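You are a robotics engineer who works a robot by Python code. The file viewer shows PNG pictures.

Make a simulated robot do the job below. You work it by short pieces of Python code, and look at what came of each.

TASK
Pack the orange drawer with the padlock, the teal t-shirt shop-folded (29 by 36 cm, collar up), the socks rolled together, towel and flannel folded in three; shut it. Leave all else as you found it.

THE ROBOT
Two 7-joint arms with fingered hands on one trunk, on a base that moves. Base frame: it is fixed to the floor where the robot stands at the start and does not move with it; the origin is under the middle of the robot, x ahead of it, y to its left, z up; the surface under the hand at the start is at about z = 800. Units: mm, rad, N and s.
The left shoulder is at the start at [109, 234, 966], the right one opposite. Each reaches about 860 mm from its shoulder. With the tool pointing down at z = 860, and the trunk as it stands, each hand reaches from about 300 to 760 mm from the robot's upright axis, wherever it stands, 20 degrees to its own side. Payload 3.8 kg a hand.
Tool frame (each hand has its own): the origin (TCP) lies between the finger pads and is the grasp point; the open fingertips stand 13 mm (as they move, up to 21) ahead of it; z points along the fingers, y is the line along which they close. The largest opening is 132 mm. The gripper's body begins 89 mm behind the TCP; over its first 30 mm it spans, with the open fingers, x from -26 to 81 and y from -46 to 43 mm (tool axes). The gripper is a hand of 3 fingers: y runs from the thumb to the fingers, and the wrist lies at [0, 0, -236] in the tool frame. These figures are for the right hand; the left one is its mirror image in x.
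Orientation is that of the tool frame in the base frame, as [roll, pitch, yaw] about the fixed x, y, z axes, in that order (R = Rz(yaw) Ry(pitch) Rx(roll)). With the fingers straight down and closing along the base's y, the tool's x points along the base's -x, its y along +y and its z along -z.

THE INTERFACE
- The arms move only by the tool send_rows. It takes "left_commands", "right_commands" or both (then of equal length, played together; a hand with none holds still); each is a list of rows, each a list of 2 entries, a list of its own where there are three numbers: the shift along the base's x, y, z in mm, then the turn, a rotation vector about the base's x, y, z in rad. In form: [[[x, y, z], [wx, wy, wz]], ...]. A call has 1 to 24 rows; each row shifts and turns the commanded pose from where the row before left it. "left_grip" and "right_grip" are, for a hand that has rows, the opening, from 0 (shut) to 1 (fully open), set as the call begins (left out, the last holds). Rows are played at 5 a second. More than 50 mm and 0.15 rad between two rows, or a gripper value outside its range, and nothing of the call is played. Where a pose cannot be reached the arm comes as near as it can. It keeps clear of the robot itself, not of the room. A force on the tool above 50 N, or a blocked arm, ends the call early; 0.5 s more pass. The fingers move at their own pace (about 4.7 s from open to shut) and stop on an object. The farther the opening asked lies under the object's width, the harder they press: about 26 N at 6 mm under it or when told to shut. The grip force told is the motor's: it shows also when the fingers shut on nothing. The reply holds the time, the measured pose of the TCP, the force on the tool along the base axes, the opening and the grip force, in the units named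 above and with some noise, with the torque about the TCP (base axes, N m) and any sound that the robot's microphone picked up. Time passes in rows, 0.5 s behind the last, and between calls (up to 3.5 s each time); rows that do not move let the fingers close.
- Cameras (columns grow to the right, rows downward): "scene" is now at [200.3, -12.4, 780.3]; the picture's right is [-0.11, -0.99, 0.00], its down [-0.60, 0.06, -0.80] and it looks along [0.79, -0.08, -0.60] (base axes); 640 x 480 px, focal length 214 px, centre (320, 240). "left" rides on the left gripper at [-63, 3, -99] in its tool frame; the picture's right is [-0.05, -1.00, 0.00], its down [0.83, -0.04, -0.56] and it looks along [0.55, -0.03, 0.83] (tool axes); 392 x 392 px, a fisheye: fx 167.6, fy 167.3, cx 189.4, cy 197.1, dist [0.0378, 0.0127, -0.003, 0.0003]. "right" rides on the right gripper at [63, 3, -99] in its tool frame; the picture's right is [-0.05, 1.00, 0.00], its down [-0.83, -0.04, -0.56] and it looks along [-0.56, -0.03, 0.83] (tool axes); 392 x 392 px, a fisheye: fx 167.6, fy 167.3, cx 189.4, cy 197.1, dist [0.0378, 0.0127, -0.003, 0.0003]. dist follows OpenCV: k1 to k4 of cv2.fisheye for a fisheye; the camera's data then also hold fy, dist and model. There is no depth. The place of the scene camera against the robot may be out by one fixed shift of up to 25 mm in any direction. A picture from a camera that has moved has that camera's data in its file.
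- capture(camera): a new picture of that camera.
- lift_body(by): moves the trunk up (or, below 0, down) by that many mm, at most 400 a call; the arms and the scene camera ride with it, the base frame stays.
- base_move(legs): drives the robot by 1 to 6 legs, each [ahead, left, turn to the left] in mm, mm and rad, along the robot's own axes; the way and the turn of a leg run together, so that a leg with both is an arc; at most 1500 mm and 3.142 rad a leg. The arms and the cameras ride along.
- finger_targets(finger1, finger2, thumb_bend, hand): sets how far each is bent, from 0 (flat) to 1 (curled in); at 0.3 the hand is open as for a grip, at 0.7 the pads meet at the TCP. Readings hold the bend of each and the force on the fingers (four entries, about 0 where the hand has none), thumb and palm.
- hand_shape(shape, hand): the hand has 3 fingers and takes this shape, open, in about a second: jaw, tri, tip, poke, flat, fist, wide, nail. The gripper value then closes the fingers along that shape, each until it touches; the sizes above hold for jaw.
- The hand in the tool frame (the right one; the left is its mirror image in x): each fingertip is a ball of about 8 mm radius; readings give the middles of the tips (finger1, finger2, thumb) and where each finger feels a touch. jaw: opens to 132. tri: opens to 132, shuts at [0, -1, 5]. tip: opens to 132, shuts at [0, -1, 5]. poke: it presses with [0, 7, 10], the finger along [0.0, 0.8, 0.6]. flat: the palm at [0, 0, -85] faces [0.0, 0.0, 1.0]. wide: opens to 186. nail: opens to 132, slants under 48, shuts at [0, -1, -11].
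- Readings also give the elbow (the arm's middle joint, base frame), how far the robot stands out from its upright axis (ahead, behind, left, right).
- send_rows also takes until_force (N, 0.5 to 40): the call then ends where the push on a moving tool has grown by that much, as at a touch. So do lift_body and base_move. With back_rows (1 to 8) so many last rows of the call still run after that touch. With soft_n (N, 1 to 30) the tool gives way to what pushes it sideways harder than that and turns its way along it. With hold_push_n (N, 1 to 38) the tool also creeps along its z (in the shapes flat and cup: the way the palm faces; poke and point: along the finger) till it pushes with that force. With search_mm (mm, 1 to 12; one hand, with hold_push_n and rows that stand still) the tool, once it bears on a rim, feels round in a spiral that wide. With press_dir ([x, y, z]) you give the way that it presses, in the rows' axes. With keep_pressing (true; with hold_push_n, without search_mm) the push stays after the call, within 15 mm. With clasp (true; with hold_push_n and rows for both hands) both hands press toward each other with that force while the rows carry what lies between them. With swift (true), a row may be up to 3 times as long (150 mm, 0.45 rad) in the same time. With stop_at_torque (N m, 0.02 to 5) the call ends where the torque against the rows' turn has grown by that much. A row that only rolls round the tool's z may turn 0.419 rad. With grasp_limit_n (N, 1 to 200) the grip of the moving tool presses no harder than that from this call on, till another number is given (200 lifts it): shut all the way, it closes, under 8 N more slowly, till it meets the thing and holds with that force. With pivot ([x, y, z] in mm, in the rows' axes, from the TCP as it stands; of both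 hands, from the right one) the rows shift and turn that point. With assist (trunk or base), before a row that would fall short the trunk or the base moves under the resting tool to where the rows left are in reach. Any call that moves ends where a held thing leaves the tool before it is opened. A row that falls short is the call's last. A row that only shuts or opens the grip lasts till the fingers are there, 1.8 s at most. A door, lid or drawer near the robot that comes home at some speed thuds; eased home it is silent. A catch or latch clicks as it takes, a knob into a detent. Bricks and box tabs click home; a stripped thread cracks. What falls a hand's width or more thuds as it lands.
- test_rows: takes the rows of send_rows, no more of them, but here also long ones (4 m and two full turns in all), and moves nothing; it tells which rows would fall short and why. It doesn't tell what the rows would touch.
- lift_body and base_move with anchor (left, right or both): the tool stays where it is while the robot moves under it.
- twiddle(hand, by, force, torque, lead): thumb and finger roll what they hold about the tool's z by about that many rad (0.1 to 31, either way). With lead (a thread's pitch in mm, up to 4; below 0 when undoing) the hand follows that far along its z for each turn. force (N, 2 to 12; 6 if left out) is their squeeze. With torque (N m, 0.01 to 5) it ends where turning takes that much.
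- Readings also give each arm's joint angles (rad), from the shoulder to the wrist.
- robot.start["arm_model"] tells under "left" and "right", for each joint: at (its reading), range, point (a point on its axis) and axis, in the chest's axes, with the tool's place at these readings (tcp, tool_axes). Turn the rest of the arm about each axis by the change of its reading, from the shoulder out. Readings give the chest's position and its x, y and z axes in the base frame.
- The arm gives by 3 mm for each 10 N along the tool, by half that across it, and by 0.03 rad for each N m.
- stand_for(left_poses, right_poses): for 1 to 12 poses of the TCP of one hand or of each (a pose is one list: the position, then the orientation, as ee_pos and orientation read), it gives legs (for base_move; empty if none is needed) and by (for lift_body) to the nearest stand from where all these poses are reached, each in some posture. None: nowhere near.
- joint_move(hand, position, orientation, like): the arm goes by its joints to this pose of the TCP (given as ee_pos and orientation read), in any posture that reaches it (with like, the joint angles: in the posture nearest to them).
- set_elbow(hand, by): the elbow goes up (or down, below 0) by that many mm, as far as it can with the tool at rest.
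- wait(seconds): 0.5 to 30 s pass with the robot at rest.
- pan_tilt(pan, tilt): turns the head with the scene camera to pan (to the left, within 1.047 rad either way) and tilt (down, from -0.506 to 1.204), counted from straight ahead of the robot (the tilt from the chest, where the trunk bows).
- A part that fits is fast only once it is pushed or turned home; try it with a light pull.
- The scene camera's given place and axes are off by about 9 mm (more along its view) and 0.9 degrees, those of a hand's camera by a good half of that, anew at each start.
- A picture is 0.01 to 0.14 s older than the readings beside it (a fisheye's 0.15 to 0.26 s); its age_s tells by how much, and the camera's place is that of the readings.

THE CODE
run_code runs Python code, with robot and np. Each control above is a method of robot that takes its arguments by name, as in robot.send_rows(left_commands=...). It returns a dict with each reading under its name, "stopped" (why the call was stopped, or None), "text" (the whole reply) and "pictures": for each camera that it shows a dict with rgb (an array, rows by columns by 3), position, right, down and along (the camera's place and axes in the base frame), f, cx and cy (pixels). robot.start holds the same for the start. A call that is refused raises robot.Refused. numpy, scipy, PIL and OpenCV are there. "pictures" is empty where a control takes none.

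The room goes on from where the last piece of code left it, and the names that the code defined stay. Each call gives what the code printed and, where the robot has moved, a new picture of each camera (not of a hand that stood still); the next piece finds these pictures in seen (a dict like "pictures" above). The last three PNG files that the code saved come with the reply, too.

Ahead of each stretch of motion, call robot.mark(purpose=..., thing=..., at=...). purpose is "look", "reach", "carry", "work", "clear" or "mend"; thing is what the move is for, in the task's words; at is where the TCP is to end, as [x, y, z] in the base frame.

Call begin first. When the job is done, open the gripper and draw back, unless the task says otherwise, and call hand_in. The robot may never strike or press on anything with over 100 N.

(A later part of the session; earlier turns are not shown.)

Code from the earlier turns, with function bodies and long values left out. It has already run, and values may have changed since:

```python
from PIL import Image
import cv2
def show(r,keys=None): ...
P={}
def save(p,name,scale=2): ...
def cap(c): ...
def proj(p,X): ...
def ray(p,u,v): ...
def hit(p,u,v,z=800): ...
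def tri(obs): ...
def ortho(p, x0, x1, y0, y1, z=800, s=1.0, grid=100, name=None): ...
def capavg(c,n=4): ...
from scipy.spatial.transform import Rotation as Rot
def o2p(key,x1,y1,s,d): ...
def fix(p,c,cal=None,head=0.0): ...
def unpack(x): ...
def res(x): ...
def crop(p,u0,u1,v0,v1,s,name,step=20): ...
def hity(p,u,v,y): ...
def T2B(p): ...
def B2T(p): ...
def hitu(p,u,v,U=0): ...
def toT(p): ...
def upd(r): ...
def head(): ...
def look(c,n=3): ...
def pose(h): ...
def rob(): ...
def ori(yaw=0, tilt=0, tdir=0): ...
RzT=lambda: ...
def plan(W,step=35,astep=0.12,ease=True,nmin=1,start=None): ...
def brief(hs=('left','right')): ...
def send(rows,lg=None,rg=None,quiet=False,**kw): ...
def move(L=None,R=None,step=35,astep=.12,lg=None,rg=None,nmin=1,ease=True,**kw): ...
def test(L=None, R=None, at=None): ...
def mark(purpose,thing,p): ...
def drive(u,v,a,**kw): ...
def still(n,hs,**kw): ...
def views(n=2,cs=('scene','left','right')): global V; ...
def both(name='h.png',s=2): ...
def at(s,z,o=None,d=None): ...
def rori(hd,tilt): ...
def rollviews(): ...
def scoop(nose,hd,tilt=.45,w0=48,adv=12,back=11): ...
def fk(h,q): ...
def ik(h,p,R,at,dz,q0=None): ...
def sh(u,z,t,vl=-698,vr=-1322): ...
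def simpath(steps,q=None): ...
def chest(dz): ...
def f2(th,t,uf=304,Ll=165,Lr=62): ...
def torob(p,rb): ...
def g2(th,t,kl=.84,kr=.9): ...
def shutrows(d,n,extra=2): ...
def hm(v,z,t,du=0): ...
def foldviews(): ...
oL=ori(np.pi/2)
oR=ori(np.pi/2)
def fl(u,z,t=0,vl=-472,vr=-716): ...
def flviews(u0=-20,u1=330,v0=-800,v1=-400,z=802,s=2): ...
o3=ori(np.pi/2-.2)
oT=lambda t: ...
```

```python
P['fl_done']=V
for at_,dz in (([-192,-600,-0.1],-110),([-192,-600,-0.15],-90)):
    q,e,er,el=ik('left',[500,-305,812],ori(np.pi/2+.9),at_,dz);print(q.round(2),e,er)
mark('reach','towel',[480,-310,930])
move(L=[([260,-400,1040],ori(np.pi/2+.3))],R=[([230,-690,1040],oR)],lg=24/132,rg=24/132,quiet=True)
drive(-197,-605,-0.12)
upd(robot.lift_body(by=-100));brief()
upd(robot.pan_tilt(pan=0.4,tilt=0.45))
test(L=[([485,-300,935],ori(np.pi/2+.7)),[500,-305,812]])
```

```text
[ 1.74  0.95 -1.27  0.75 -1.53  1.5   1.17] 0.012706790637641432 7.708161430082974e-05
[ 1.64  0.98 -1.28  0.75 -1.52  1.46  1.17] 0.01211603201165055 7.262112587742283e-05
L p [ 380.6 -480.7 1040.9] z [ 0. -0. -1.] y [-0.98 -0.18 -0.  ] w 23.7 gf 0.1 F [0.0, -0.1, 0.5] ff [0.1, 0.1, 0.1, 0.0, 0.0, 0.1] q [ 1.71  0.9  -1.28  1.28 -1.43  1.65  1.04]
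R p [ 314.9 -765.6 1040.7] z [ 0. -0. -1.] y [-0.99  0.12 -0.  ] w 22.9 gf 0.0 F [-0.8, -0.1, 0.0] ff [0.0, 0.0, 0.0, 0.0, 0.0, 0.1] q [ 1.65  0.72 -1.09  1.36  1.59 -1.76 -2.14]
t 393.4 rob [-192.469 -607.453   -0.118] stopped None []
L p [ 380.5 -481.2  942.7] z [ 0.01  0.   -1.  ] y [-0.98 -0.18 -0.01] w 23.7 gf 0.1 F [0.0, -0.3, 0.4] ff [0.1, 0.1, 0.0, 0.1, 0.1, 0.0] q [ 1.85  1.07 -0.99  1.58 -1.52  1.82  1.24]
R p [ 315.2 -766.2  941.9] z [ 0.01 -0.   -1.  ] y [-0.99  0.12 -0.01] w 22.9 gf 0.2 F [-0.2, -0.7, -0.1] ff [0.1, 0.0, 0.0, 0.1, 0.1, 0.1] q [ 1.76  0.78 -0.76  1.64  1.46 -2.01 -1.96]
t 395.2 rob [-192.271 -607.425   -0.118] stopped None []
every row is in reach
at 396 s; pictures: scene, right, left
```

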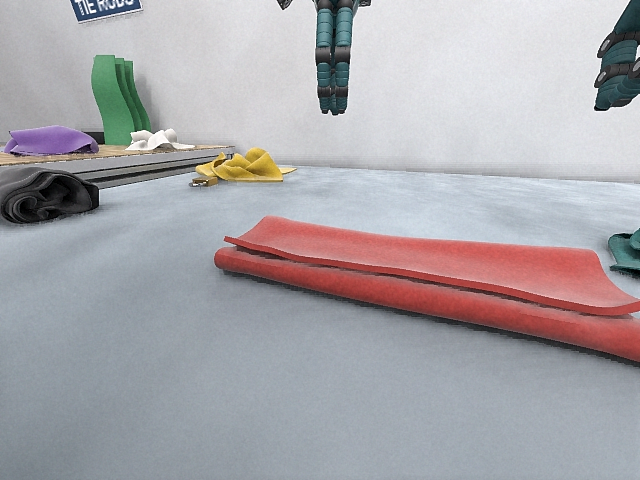

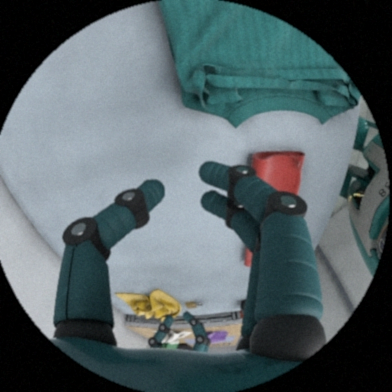

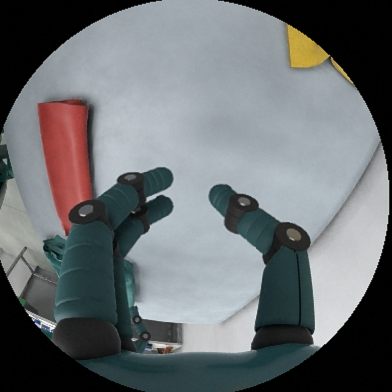

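```python
move(L=[([480,-300,945],ori(np.pi/2+.9))])
views(4);P['y0']=V
ortho(V['left'],380,760,-420,20,z=802,s=2.5,grid=50,name='a.png')
Image.fromarray(cv2.resize(V['left']['rgb'],None,fx=3,fy=3,interpolation=cv2.INTER_CUBIC)).save('b.png')
crop(V['scene'],180,320,130,200,10,'c.png')
```

```text
L p [ 479.6 -300.3  944.4] z [-0. -0. -1.] y [-0.62 -0.78  0.  ] w 23.7 gf 0.1 F [0.1, -0.2, 0.4] ff [0.0, 0.0, 0.0, 0.0, 0.1, 0.1] q [ 1.89  1.17 -1.09  1.   -1.58  1.78  1.28]
t 398.5 rob [-192.271 -607.425   -0.118] stopped None ["left joints allow a turn about the tool's z of: [4.189, -1.745]"]
at 399 s; pictures: scene, left, a.png, b.png, c.png
```

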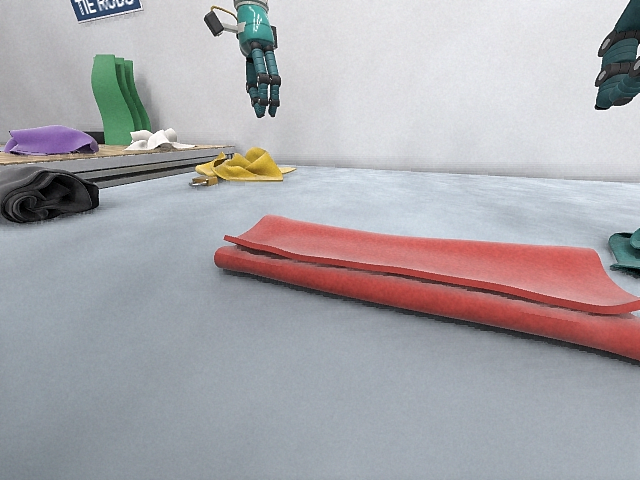

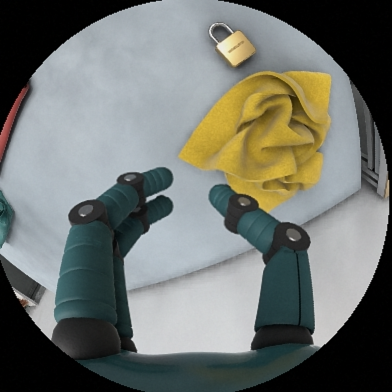

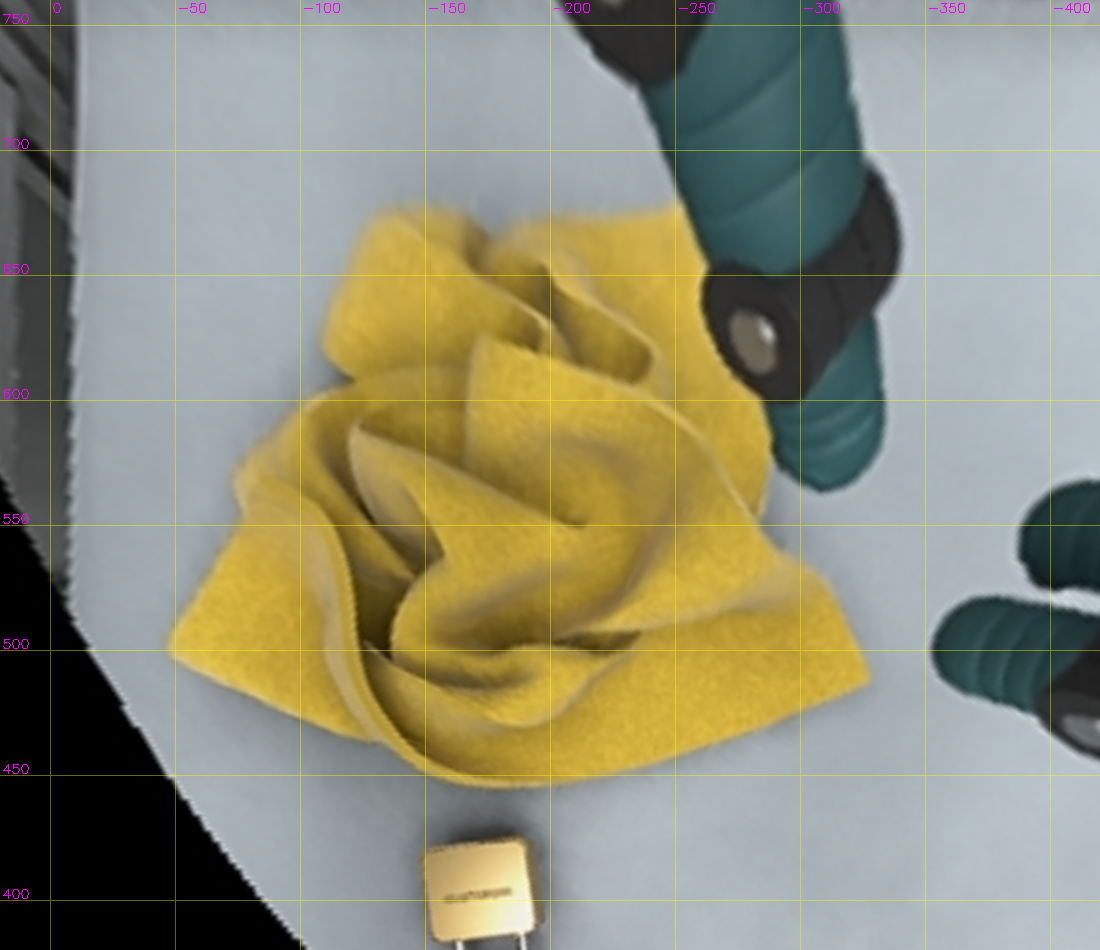

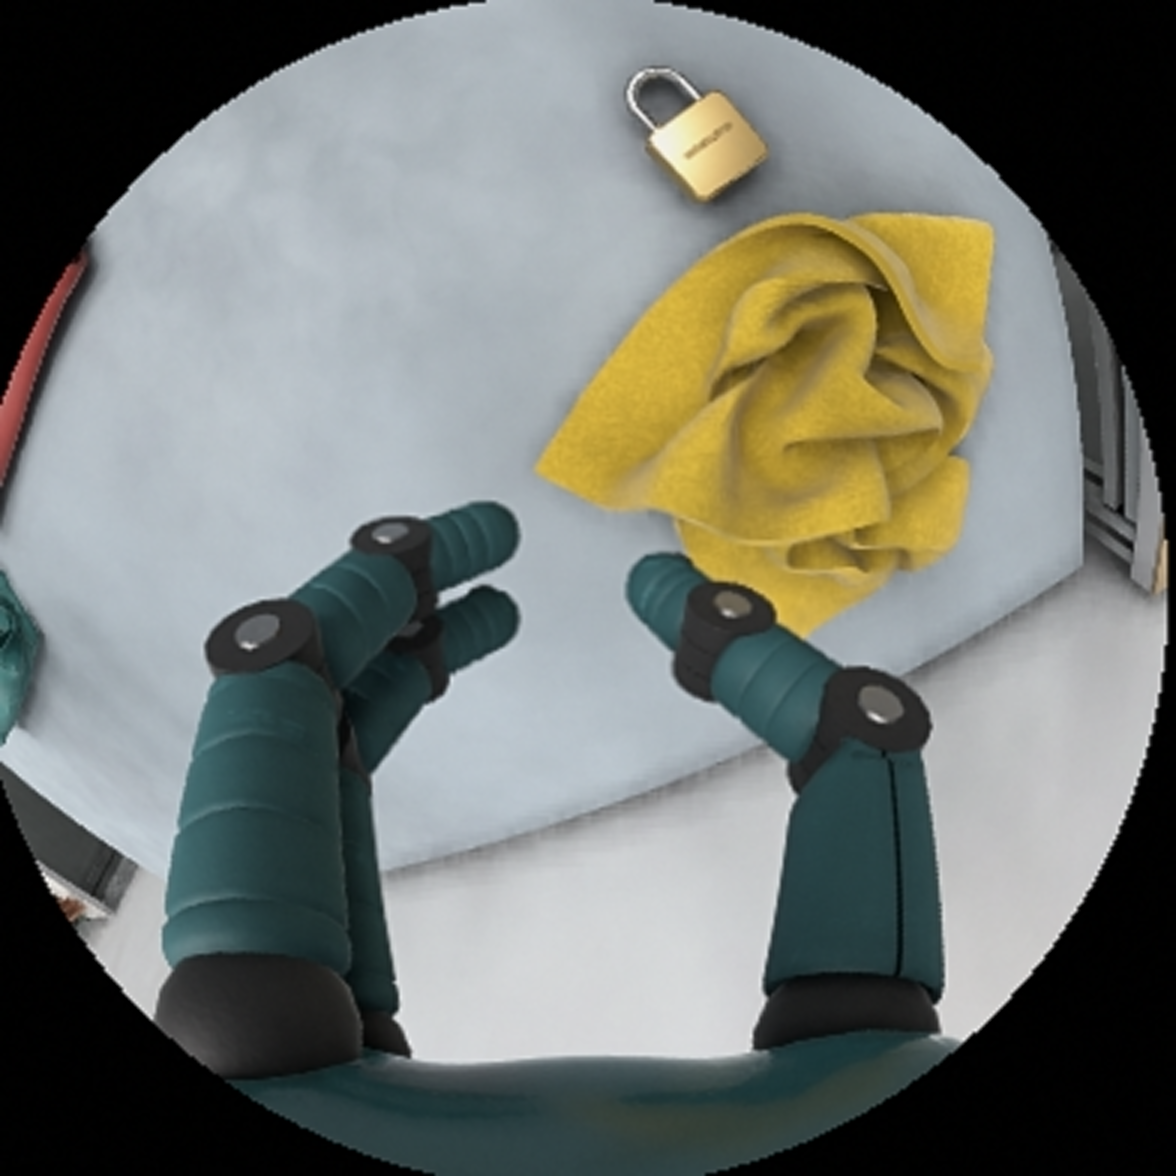

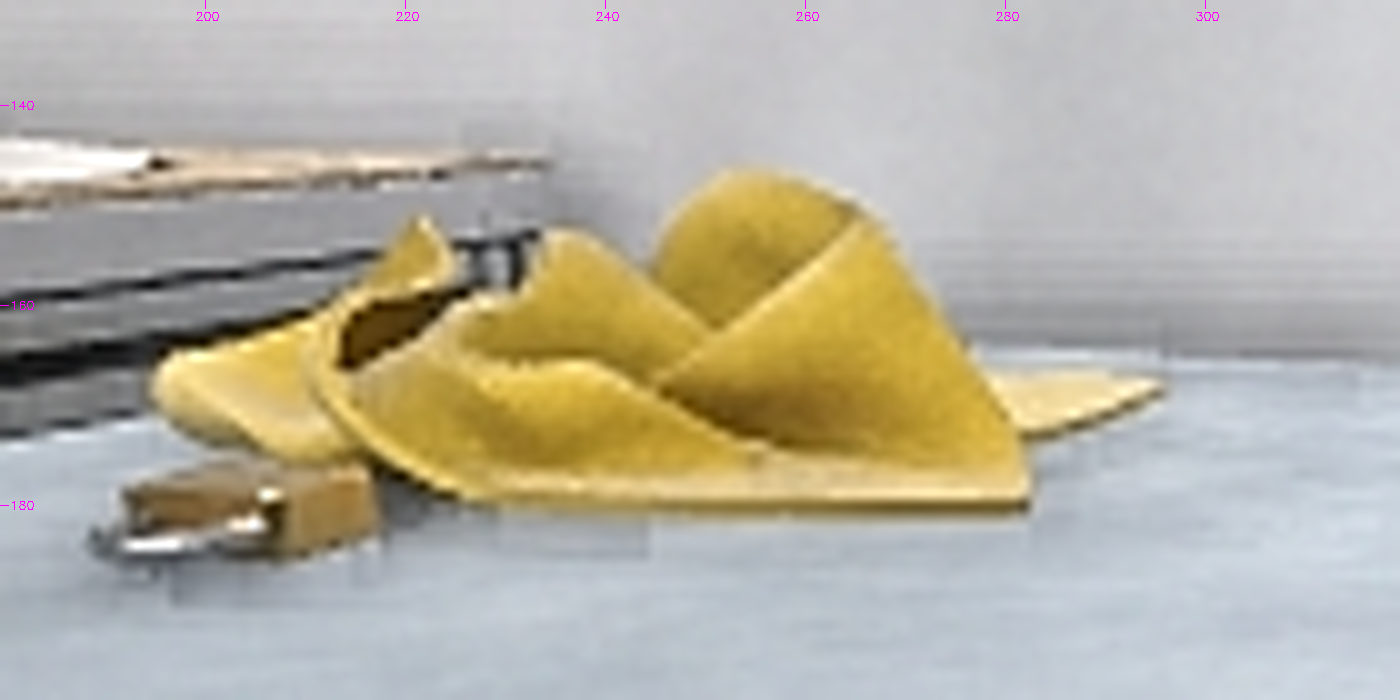

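```python
print('y4',tri([(V['scene'],221.5,151),(V['left'],329,120)]),tri([(P['s3'],259,127.5),(V['left'],329,120)]))
print('peak',tri([(V['scene'],254,146.5),(V['left'],296,172)]),tri([(V['scene'],265,151),(V['left'],262,180)]))
print('socks',hit(V['scene'],30,222,799),hit(V['scene'],95,210,799))
print('y1',hit(V['left'],178.5,156,802))
crop(V['left'],260,360,55,200,8,'a.png')
ortho(P['fl_done']['left'],50,300,-250,0,z=810,s=3,grid=50,name='b.png')
ortho(P['fl_done']['scene'],50,300,-250,0,z=799,s=3,grid=50,name='c.png')
```

```text
y4 (array([ 538.289, -123.744,  857.179]), [4.597179422249732, 4.597179422249732]) (array([ 541.433, -111.19 ,  848.448]), [1.3190240092102188, 1.3190240092102465])
peak (array([ 576.836, -200.258,  866.292]), [6.217550392012016, 6.217550392011989]) (array([ 565.291, -243.609,  856.717]), [3.2294060578764663, 3.2294060578764756])
socks [ 151.179 -141.069  799.   ] [ 208.33  -163.457  799.   ]
y1 [ 488.253 -326.83   802.   ]
at 399 s; pictures: a.png, b.png, c.png
```

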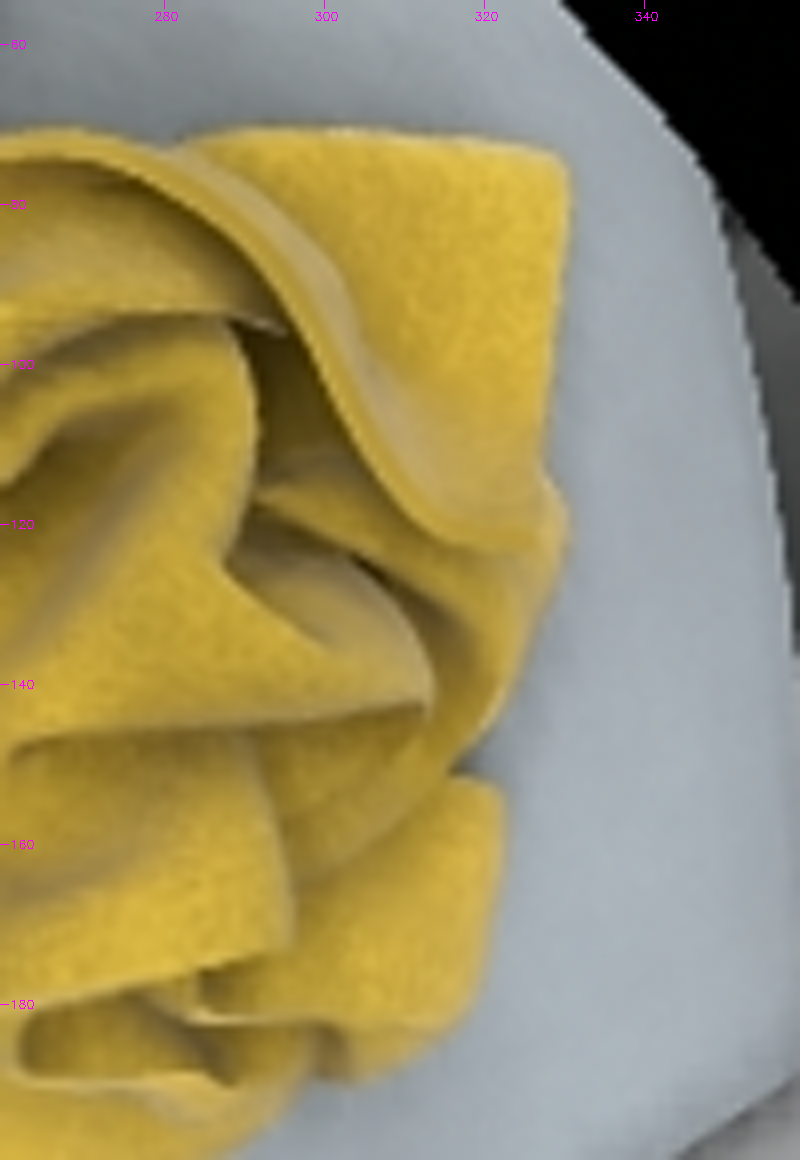

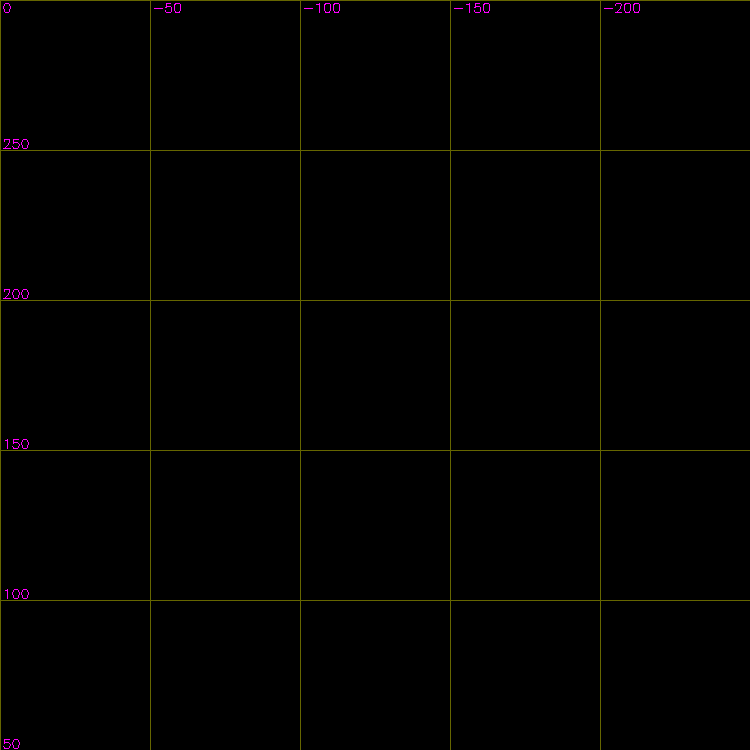

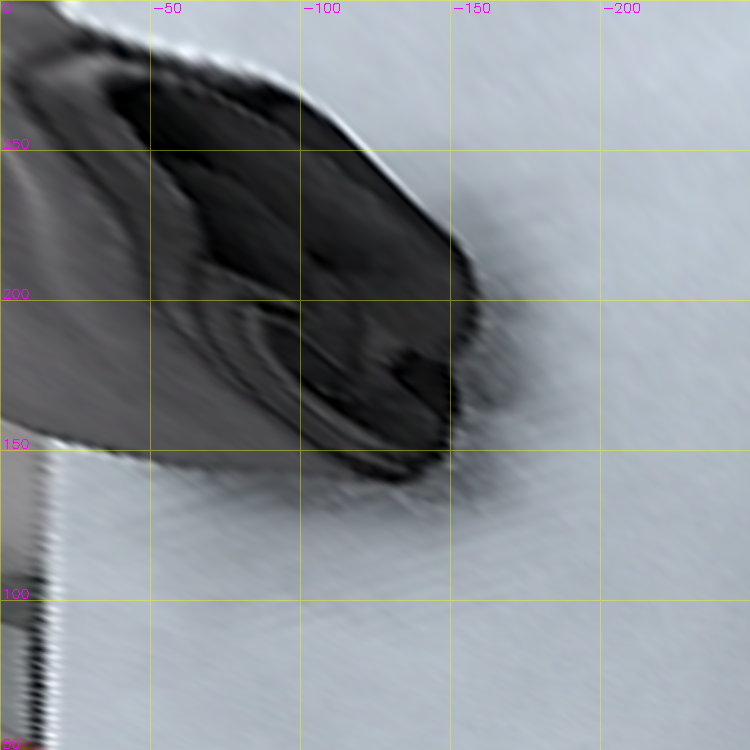

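```python
p=P['shirt_done']['scene']
print(hit(p,148,362,0),hit(p,148,356,30),hit(p,478,448,0),hit(p,478,440,30))
# robot's feet in hand cameras
print(tri([(P['fl_done']['left'],83,128),(P['fl_done']['right'],297,158)]))
print(hit(P['shirt_done']['right'],197,66,0),hit(P['shirt_done']['right'],233,73,0))
for at_,dz in (([-197,-180,0.12],-100),([-200,-170,0.15],-100)):
    q,e,er,el=ik('right',[499,-303,813],ori(np.pi/2+.34),at_,dz);print(q.round(2),e,er)
    q,e,er,el=ik('left',[380,-200,812],ori(np.pi/2),at_,dz);print(q.round(2),e,er)
    q,e,er,el=ik('right',[280,-540,840],ori(np.pi/2),at_,dz);print(q.round(2),e,er)
```

```text
[ 46.2   -56.137   0.   ] [ 62.51  -62.635  30.   ] [   27.51  -1326.169     0.   ] [   45.401 -1316.365    30.   ]
(array([-350.802, -507.829,  323.412]), [18.695657980869377, 18.695657980869154])
[-190.258 -932.991    0.   ] [-143.35  -731.183    0.   ]
[ 1.79  0.64 -1.27  0.65  1.55 -1.5  -2.97] 0.6754126039684822 0.004598112501887642
[ 1.89  0.18 -1.24  0.77 -1.68  1.54  0.85] 0.010408230571832593 5.5359330487160374e-05
[ 1.18  1.71 -0.9   1.92  1.68 -1.38 -2.47] 0.0074965441845433415 6.176274801723396e-05
[ 1.71  0.69 -1.08  0.7   1.39 -1.57 -2.97] 0.05135110228773021 0.00032558495152034436
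[ 1.93  0.06 -1.24  0.58 -1.68  1.53  0.76] 0.020260193682204455 0.00011306973775537124
[ 0.59  1.33  0.03  1.88  1.39 -1.85 -2.52] 0.01108030160424738 7.071747655383689e-05
at 399 s; pictures: none, as the robot has not moved
```

```python
def drives(pts,**kw):
    c=rob();legs=[]
    for u,v,a in pts:
        d=Rot.from_euler('z',-c[2]).apply([u-c[0],v-c[1],0]);da=a-c[2]
        k=1 if abs(da)<1e-4 else (da/2)/np.sin(da/2)
        e=Rot.from_euler('z',-da/2).apply(d)*k
        legs.append([float(e[0]),float(e[1]),float(da)]);c=np.array([u,v,a])
    r=upd(robot.base_move(legs=legs,**kw));brief();return r
mark('reach','towel',[499,-305,813])
test(L=[([225,-545,1010],ori(np.pi/2-.24))],R=[([370,-840,945],ori(np.pi/2-.1))])
move(L=[([225,-545,1010],ori(np.pi/2-.24))],R=[([370,-840,945],ori(np.pi/2-.1))],lg=28/132,rg=28/132)
drives([(-235,-400,0.0),(-203,-185,0.13)])
upd(robot.pan_tilt(pan=-0.3,tilt=0.45))
test(R=[([490,-307,880],ori(np.pi/2+.17)),[498,-303,813]])
```

```text
every row is in reach
L p [ 225.1 -544.5 1009.2] z [ 0.  0. -1.] y [-0.97  0.24 -0.  ] w 27.3 gf 0.1 F [0.2, -0.2, 0.3] ff [0.0, 0.1, 0.0, 0.0, 0.0, 0.1] q [ 2.13  1.1  -1.08  2.03 -1.19  1.77  1.36]
R p [ 370.1 -840.1  944.8] z [-0. -0. -1.] y [-0.99  0.1   0.  ] w 26.8 gf 0.1 F [-0.5, 0.2, -0.5] ff [0.1, 0.0, 0.1, 0.0, 0.0, 0.1] q [ 1.95  0.97 -1.1   1.4   1.62 -1.78 -2.28]
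t 401.4 rob [-192.271 -607.425   -0.118] stopped None ["left joints allow a turn about the tool's z of: [4.363, -1.745]", "right joints allow a turn about the tool's z of: [5.236, -0.698]"]
L p [ 189.5  -55.2 1009.4] z [ 0.  0. -1.] y [-1.    0.02 -0.  ] w 27.3 gf 0.0 F [0.1, 0.1, 0.3] ff [0.0, 0.0, 0.0, 0.0, 0.1, 0.1] q [ 2.13  1.1  -1.08  2.03 -1.19  1.77  1.36]
R p [ 395.4 -311.8  945. ] z [-0. -0. -1.] y [-0.99 -0.12  0.  ] w 26.8 gf 0.1 F [-0.7, -0.4, -0.2] ff [0.0, 0.1, 0.0, 0.0, 0.0, 0.0] q [ 1.95  0.97 -1.1   1.4   1.62 -1.78 -2.27]
t 409.9 rob [-206.765 -205.026    0.107] stopped stopped in leg 2: the robot was blocked (the scanner: something stands in the base's way); the commanded pose is now the measured one ['stops so far: 1', "stopped in leg 2: the robot was blocked (the scanner: something stands in the base's way); the commanded pose is now the measured one"]
every row is in reach
at 411 s; pictures: scene, right, left
```

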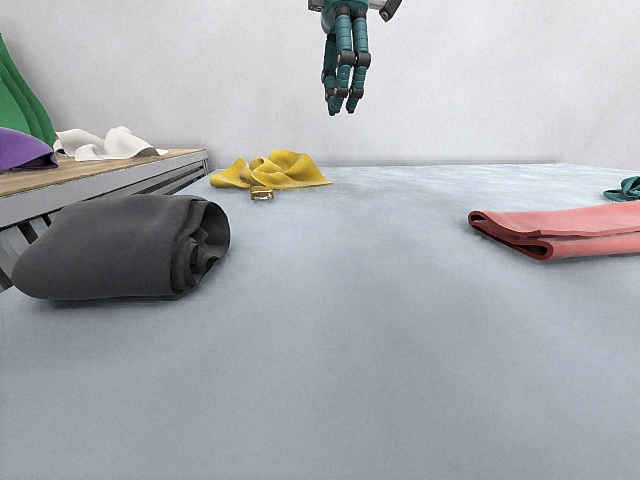

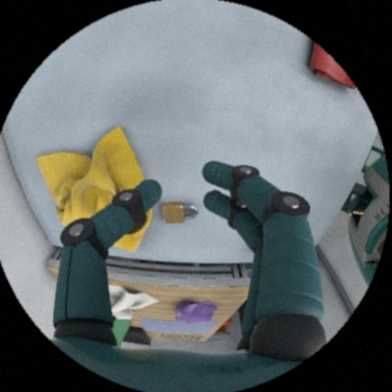

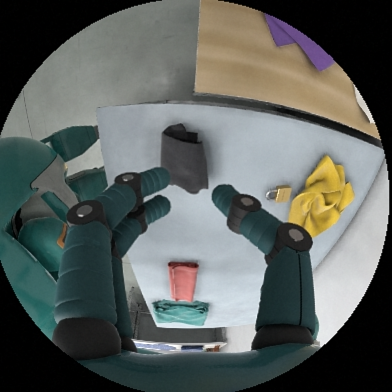

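```python
move(R=[([492,-309,875],ori(np.pi/2+.17))])
views(3);both()
ims=[ortho(V['right'],420,600,-400,-220,z=802,s=4,grid=20),ortho(V['left'],0,720,-720,0,z=802,s=1,grid=100)]
Image.fromarray(np.hstack(ims)).save('b.png')
```

```text
R p [ 491.7 -308.5  874.6] z [-0. -0. -1.] y [-0.99 -0.17  0.  ] w 27.0 gf 0.0 F [-0.6, -0.1, -0.3] ff [0.1, 0.0, 0.1, 0.0, 0.0, 0.1] q [ 1.95  0.68 -1.16  0.75  1.48 -1.66 -2.72]
t 412.7 rob [-206.765 -205.026    0.107] stopped None ["right joints allow a turn about the tool's z of: [5.76, -0.175]", 'stops so far: 1']
at 413 s; pictures: scene, right, h.png, b.png
```

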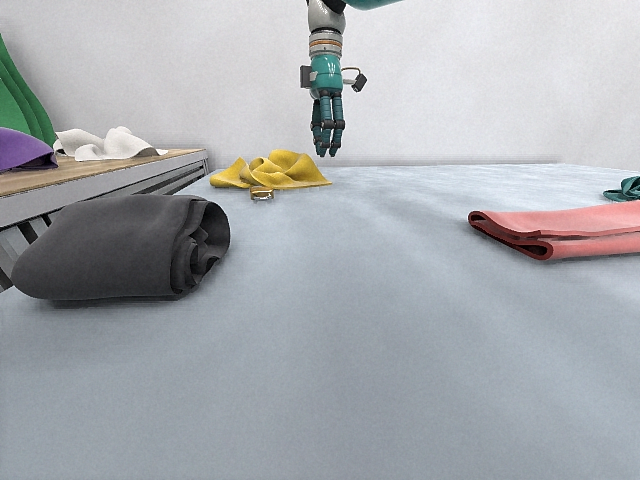

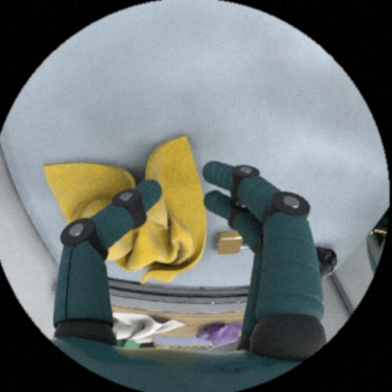

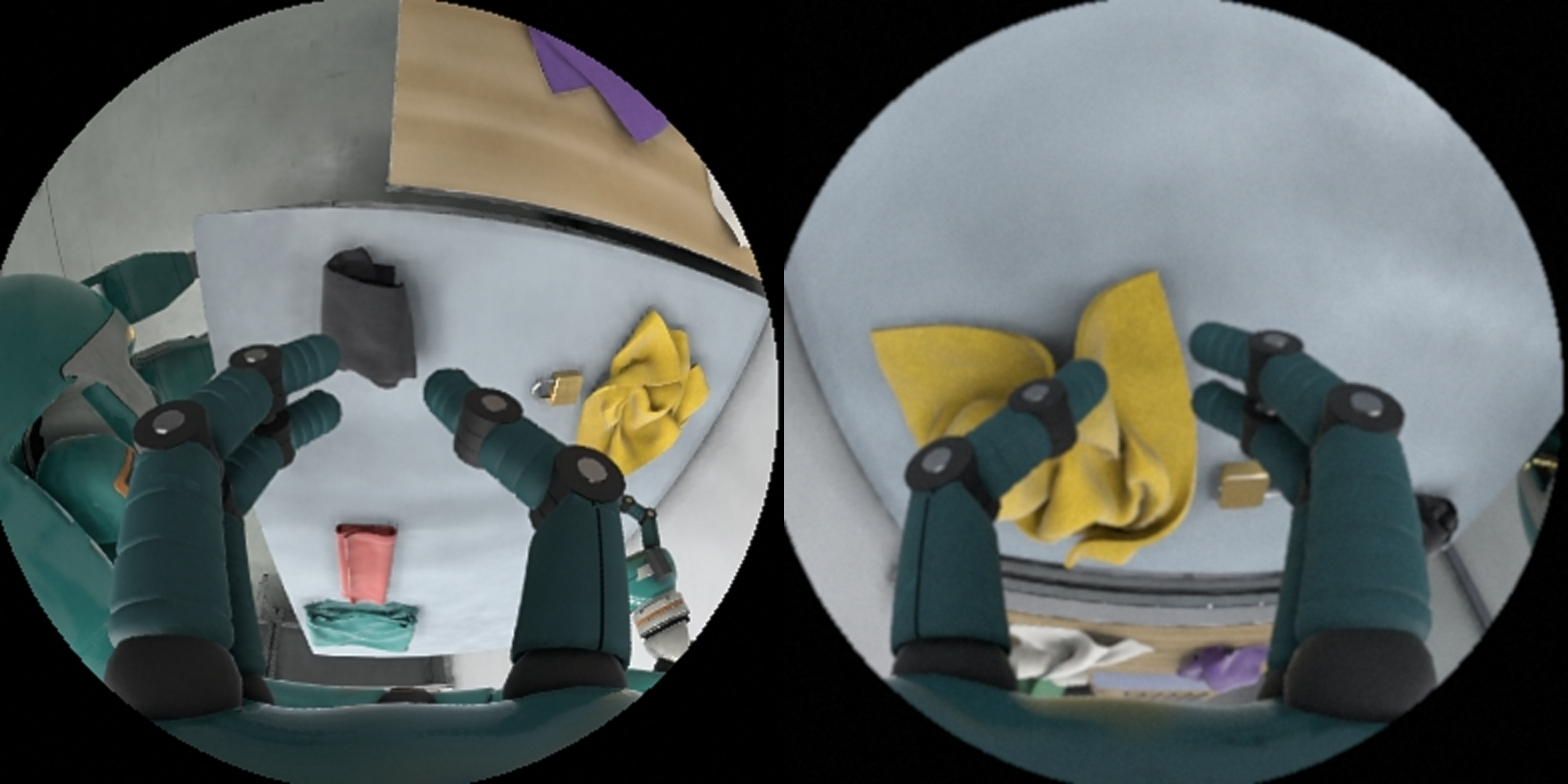

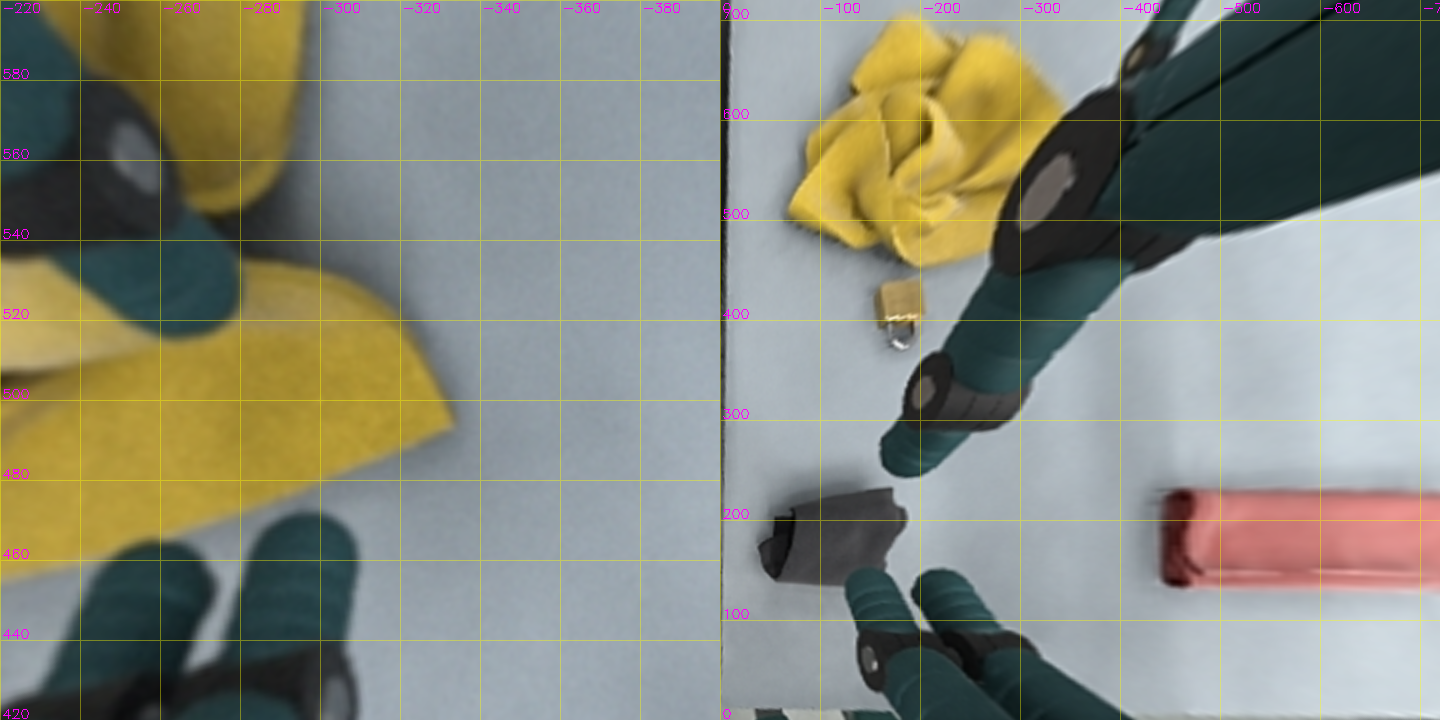

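```python
move(R=[([500,-309,823],ori(np.pi/2+.24))],rg=30/132,step=20,quiet=True)
still(6,['right'],hold_push_n=7)
still(8,['right'],hold_push_n=7,rg=0)
mark('carry','towel',[430,-440,850])
move(R=[[497,-313,832],([470,-365,850],ori(np.pi/2+.1))],step=14)
views(2);both()
```

```text
R p [ 500.4 -308.9  815.1] z [ 0.01  0.   -1.  ] y [-0.97 -0.24 -0.01] w 31.7 gf 0.0 F [-1.6, -0.5, 5.3] ff [0.1, 0.1, 0.0, 0.1, 0.1, 0.0] q [ 1.87  0.61 -1.16  0.66  1.44 -1.56 -2.84]
t 415.7 rob [-206.765 -205.026    0.107] stopped None ["right joints allow a turn about the tool's z of: [5.76, -0.175]", 'stops so far: 1']
R p [ 500.7 -309.1  814.7] z [ 0.01 -0.   -1.  ] y [-0.97 -0.24 -0.01] w 0.8 gf 25.9 F [-1.9, -0.9, 7.1] ff [0.0, 0.0, 0.0, 0.0, 0.0, 0.0] q [ 1.87  0.62 -1.16  0.66  1.44 -1.56 -2.84]
t 419.5 rob [-206.765 -205.026    0.107] stopped None ["right joints allow a turn about the tool's z of: [5.76, -0.175]", 'stops so far: 1']
R p [ 469.4 -365.1  845.6] z [-0.01  0.   -1.  ] y [-1.   -0.1   0.01] w 0.5 gf 26.0 F [-0.5, -0.2, -0.4] ff [0.0, 0.0, 0.0, 0.0, 0.0, 0.0] q [ 1.8   0.87 -1.1   1.04  1.47 -1.64 -2.59]
t 421.4 rob [-206.765 -205.026    0.107] stopped None ["right joints allow a turn about the tool's z of: [5.585, -0.349]", 'stops so far: 1']
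at 422 s; pictures: scene, right, h.png
```

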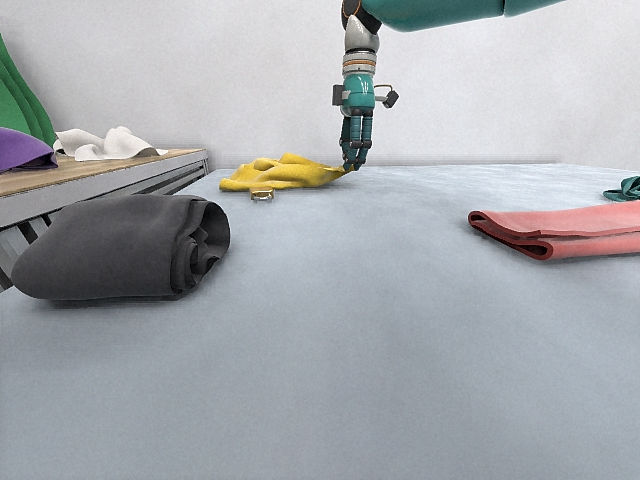

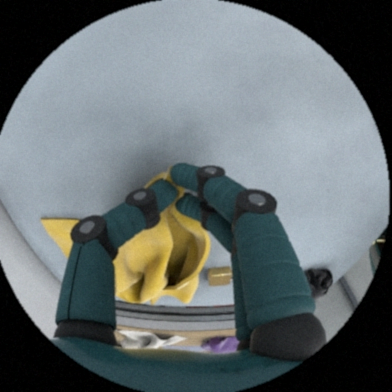

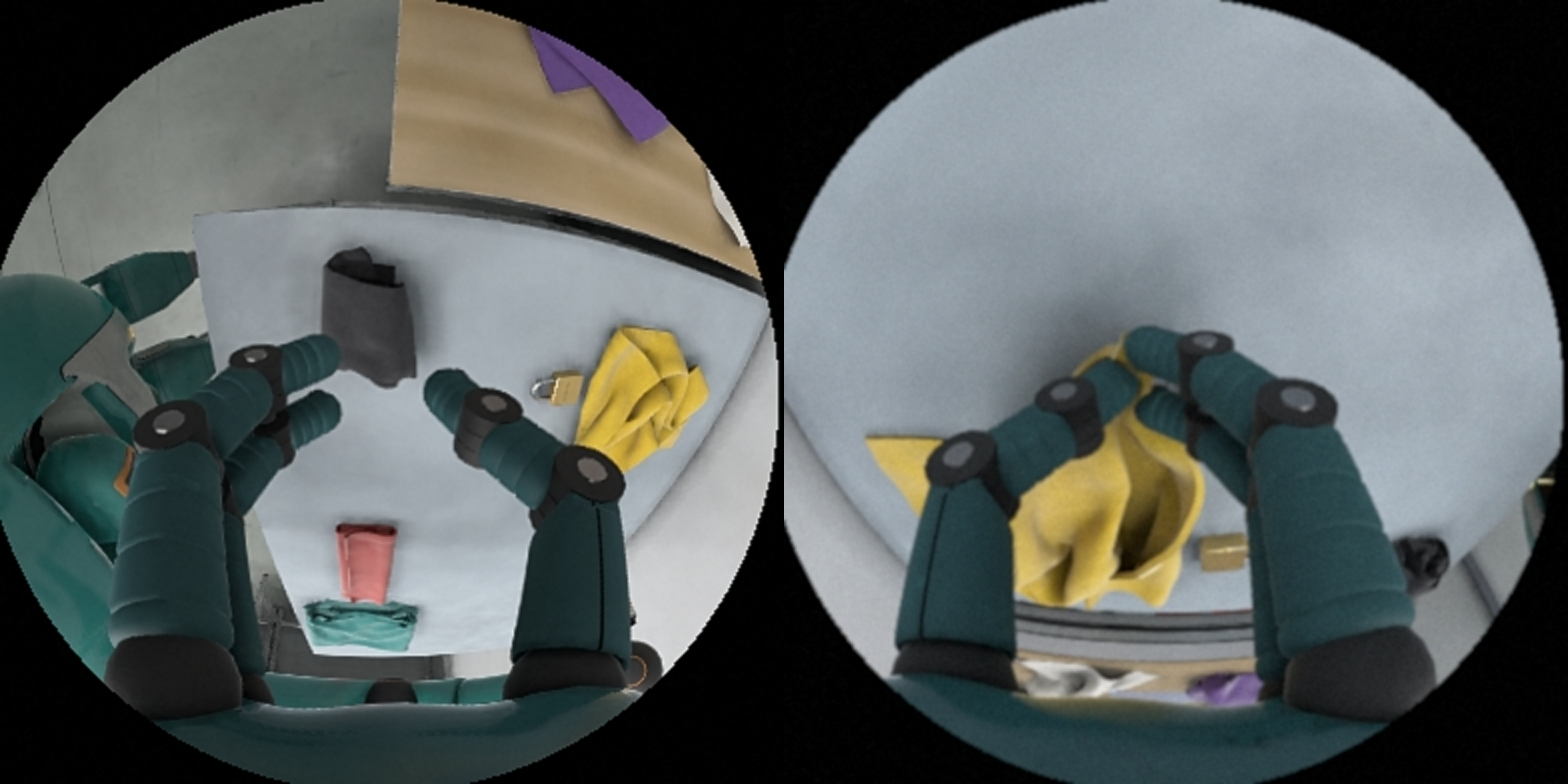

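```python
mark('carry','towel',[285,-600,850])
wl=[[210,-80,1000],[260,-140,980],[310,-200,960]]
wr=[[440,-470,850],([370,-560,850],ori(np.pi/2-.1)),([285,-600,850],ori(np.pi/2-.1))]
test(L=wl,R=wr)
move(L=wl,R=wr,step=26)
views(3);both()
ims=[ortho(V[c],200,720,-680,-100,z=802,s=1.4,grid=50) for c in('left','right')]
Image.fromarray(np.hstack(ims)).save('b.png')
crop(V['scene'],220,520,120,240,5,'c.png')
```

```text
every row is in reach
L p [ 310.1 -199.9  959.4] z [ 0.01  0.   -1.  ] y [-1.    0.02 -0.01] w 27.3 gf 0.1 F [0.1, -0.1, 0.5] ff [0.0, 0.1, 0.0, 0.0, 0.0, 0.0] q [ 2.18  0.55 -1.23  1.36 -1.42  1.71  1.18]
R p [ 285.4 -600.3  850.2] z [-0.  0. -1.] y [-1.   0.1  0. ] w 0.5 gf 26.1 F [-0.6, 0.1, -0.2] ff [0.0, 0.1, 0.0, 0.0, 0.0, 0.1] q [ 1.32  1.81 -0.97  1.87  1.75 -1.37 -2.5 ]
t 425.1 rob [-206.765 -205.026    0.107] stopped None ["left joints allow a turn about the tool's z of: [4.189, -1.745]", "right joints allow a turn about the tool's z of: [5.411, -0.524]", 'stops so far: 1']
at 425 s; pictures: scene, right, left, h.png, b.png, c.png
```

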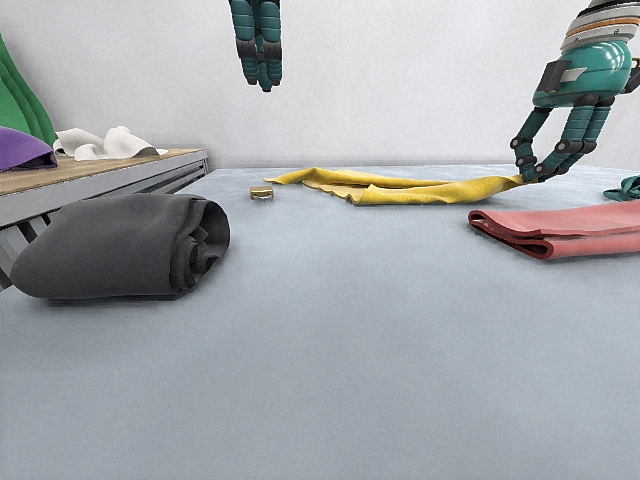

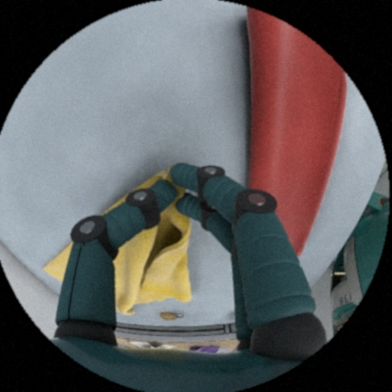

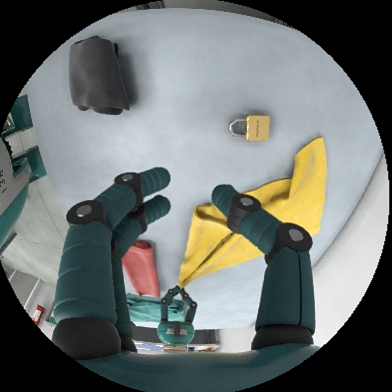

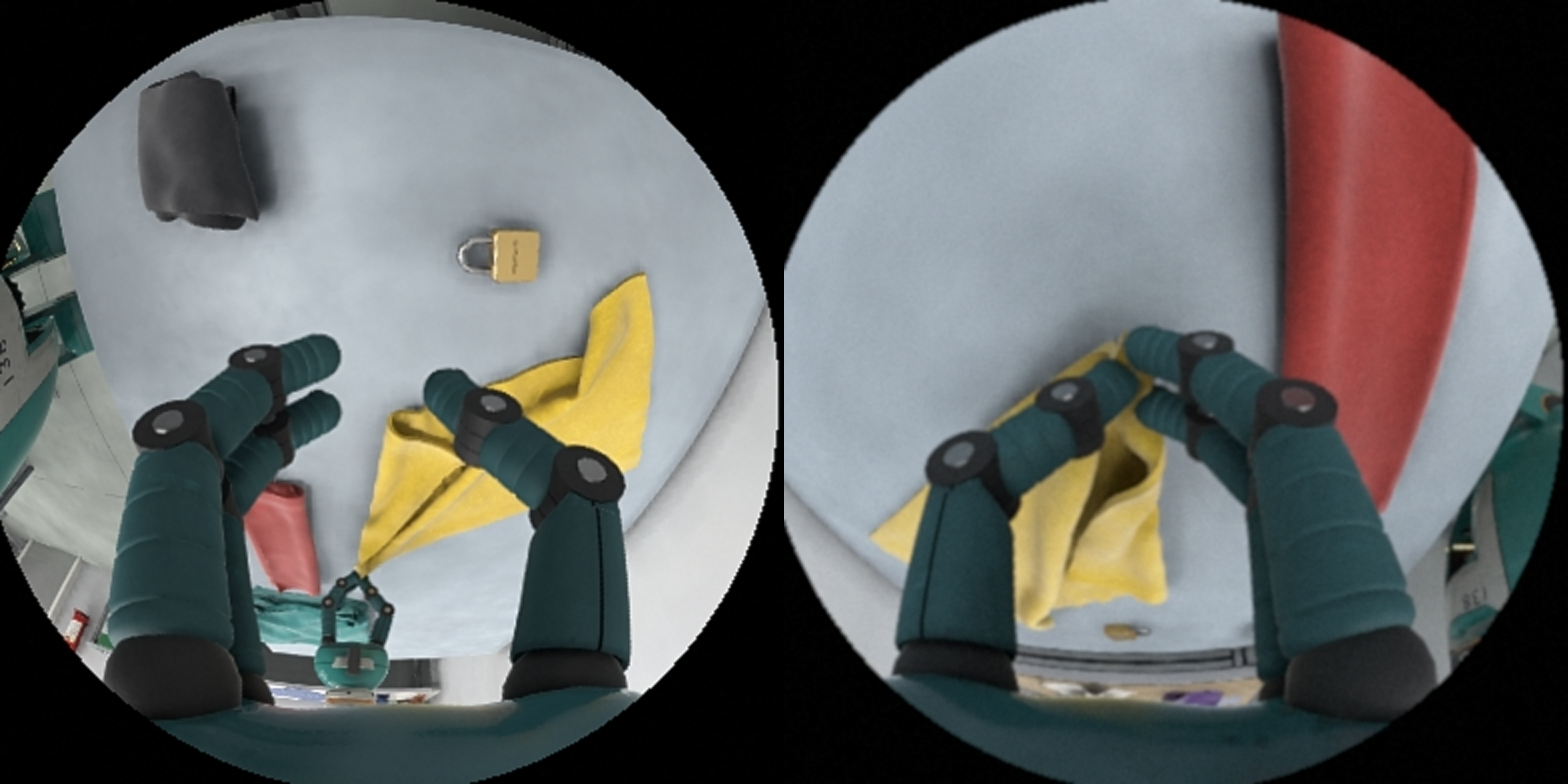

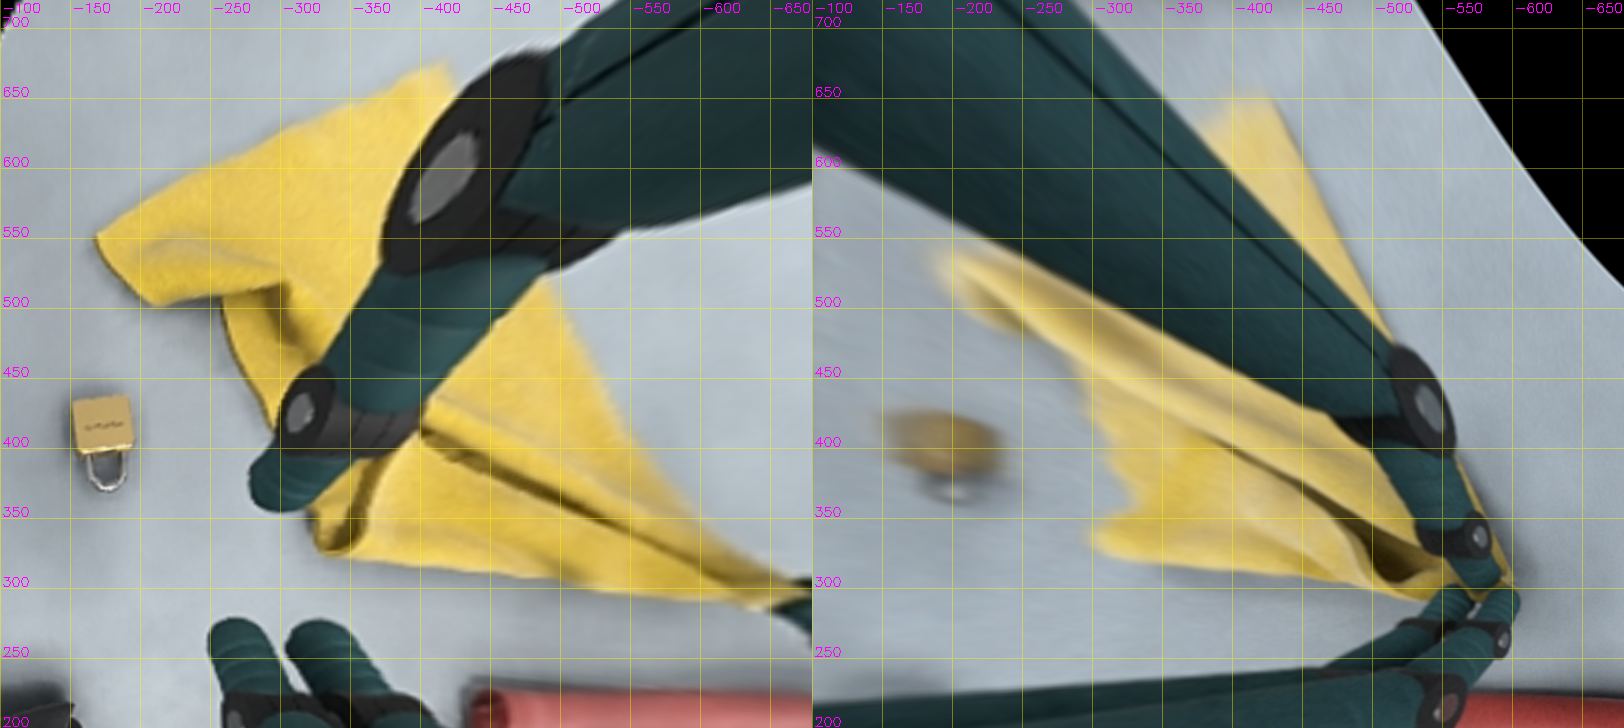

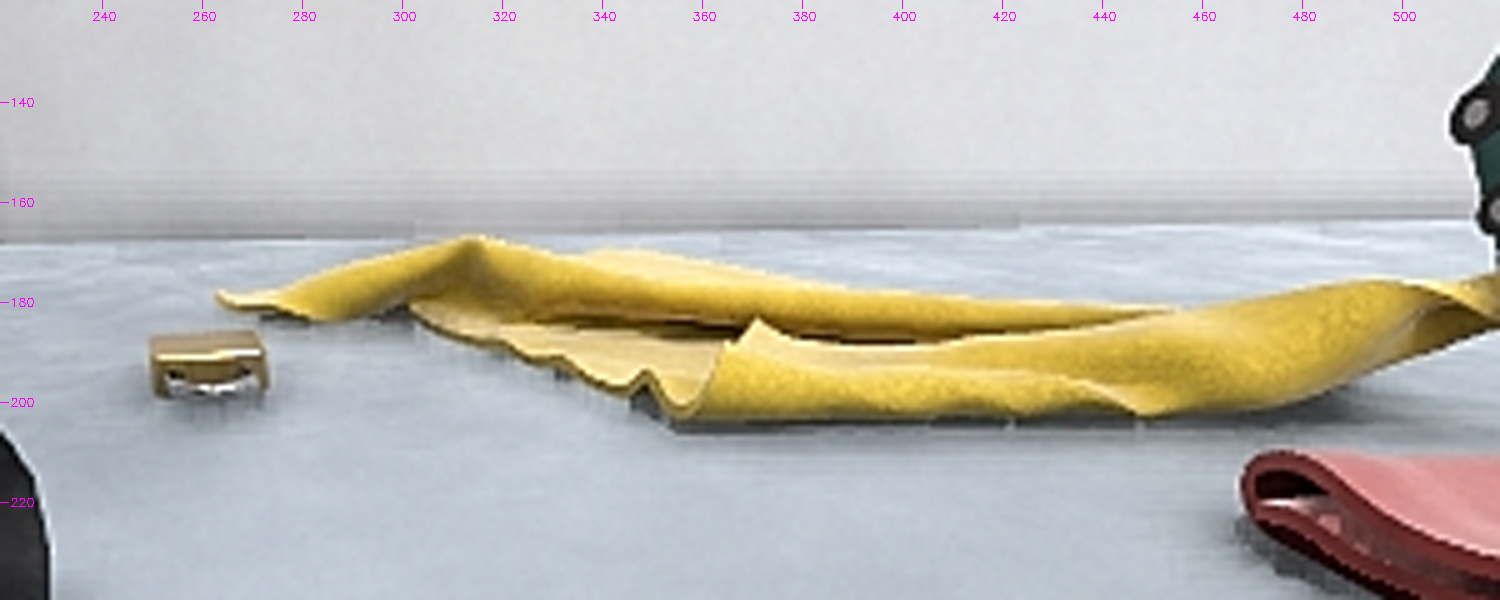

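```python
P['y1']=V
mark('reach','towel',[365,-375,822])
move(L=[([350,-345,890],oL)],lg=40/132)
views(4);P['y2']=V
crop(V['left'],120,320,100,300,5,'a.png')
ortho(V['left'],270,470,-480,-280,z=812,s=4,grid=20,name='b.png')
crop(P['y1']['left'],180,260,180,260,10,'c.png',step=10)
```

```text
L p [ 349.4 -344.9  890.4] z [-0.  0. -1.] y [-1.  0.  0.] w 39.0 gf 0.2 F [0.1, -0.1, 0.5] ff [0.0, 0.1, 0.0, 0.0, 0.0, 0.0] q [ 2.27 -0.16 -1.3   0.26 -1.49  1.62  0.79]
t 427.1 rob [-206.765 -205.026    0.107] stopped None ["left joints allow a turn about the tool's z of: [3.84, -2.269]", 'stops so far: 1']
at 427 s; pictures: scene, left, a.png, b.png, c.png
```

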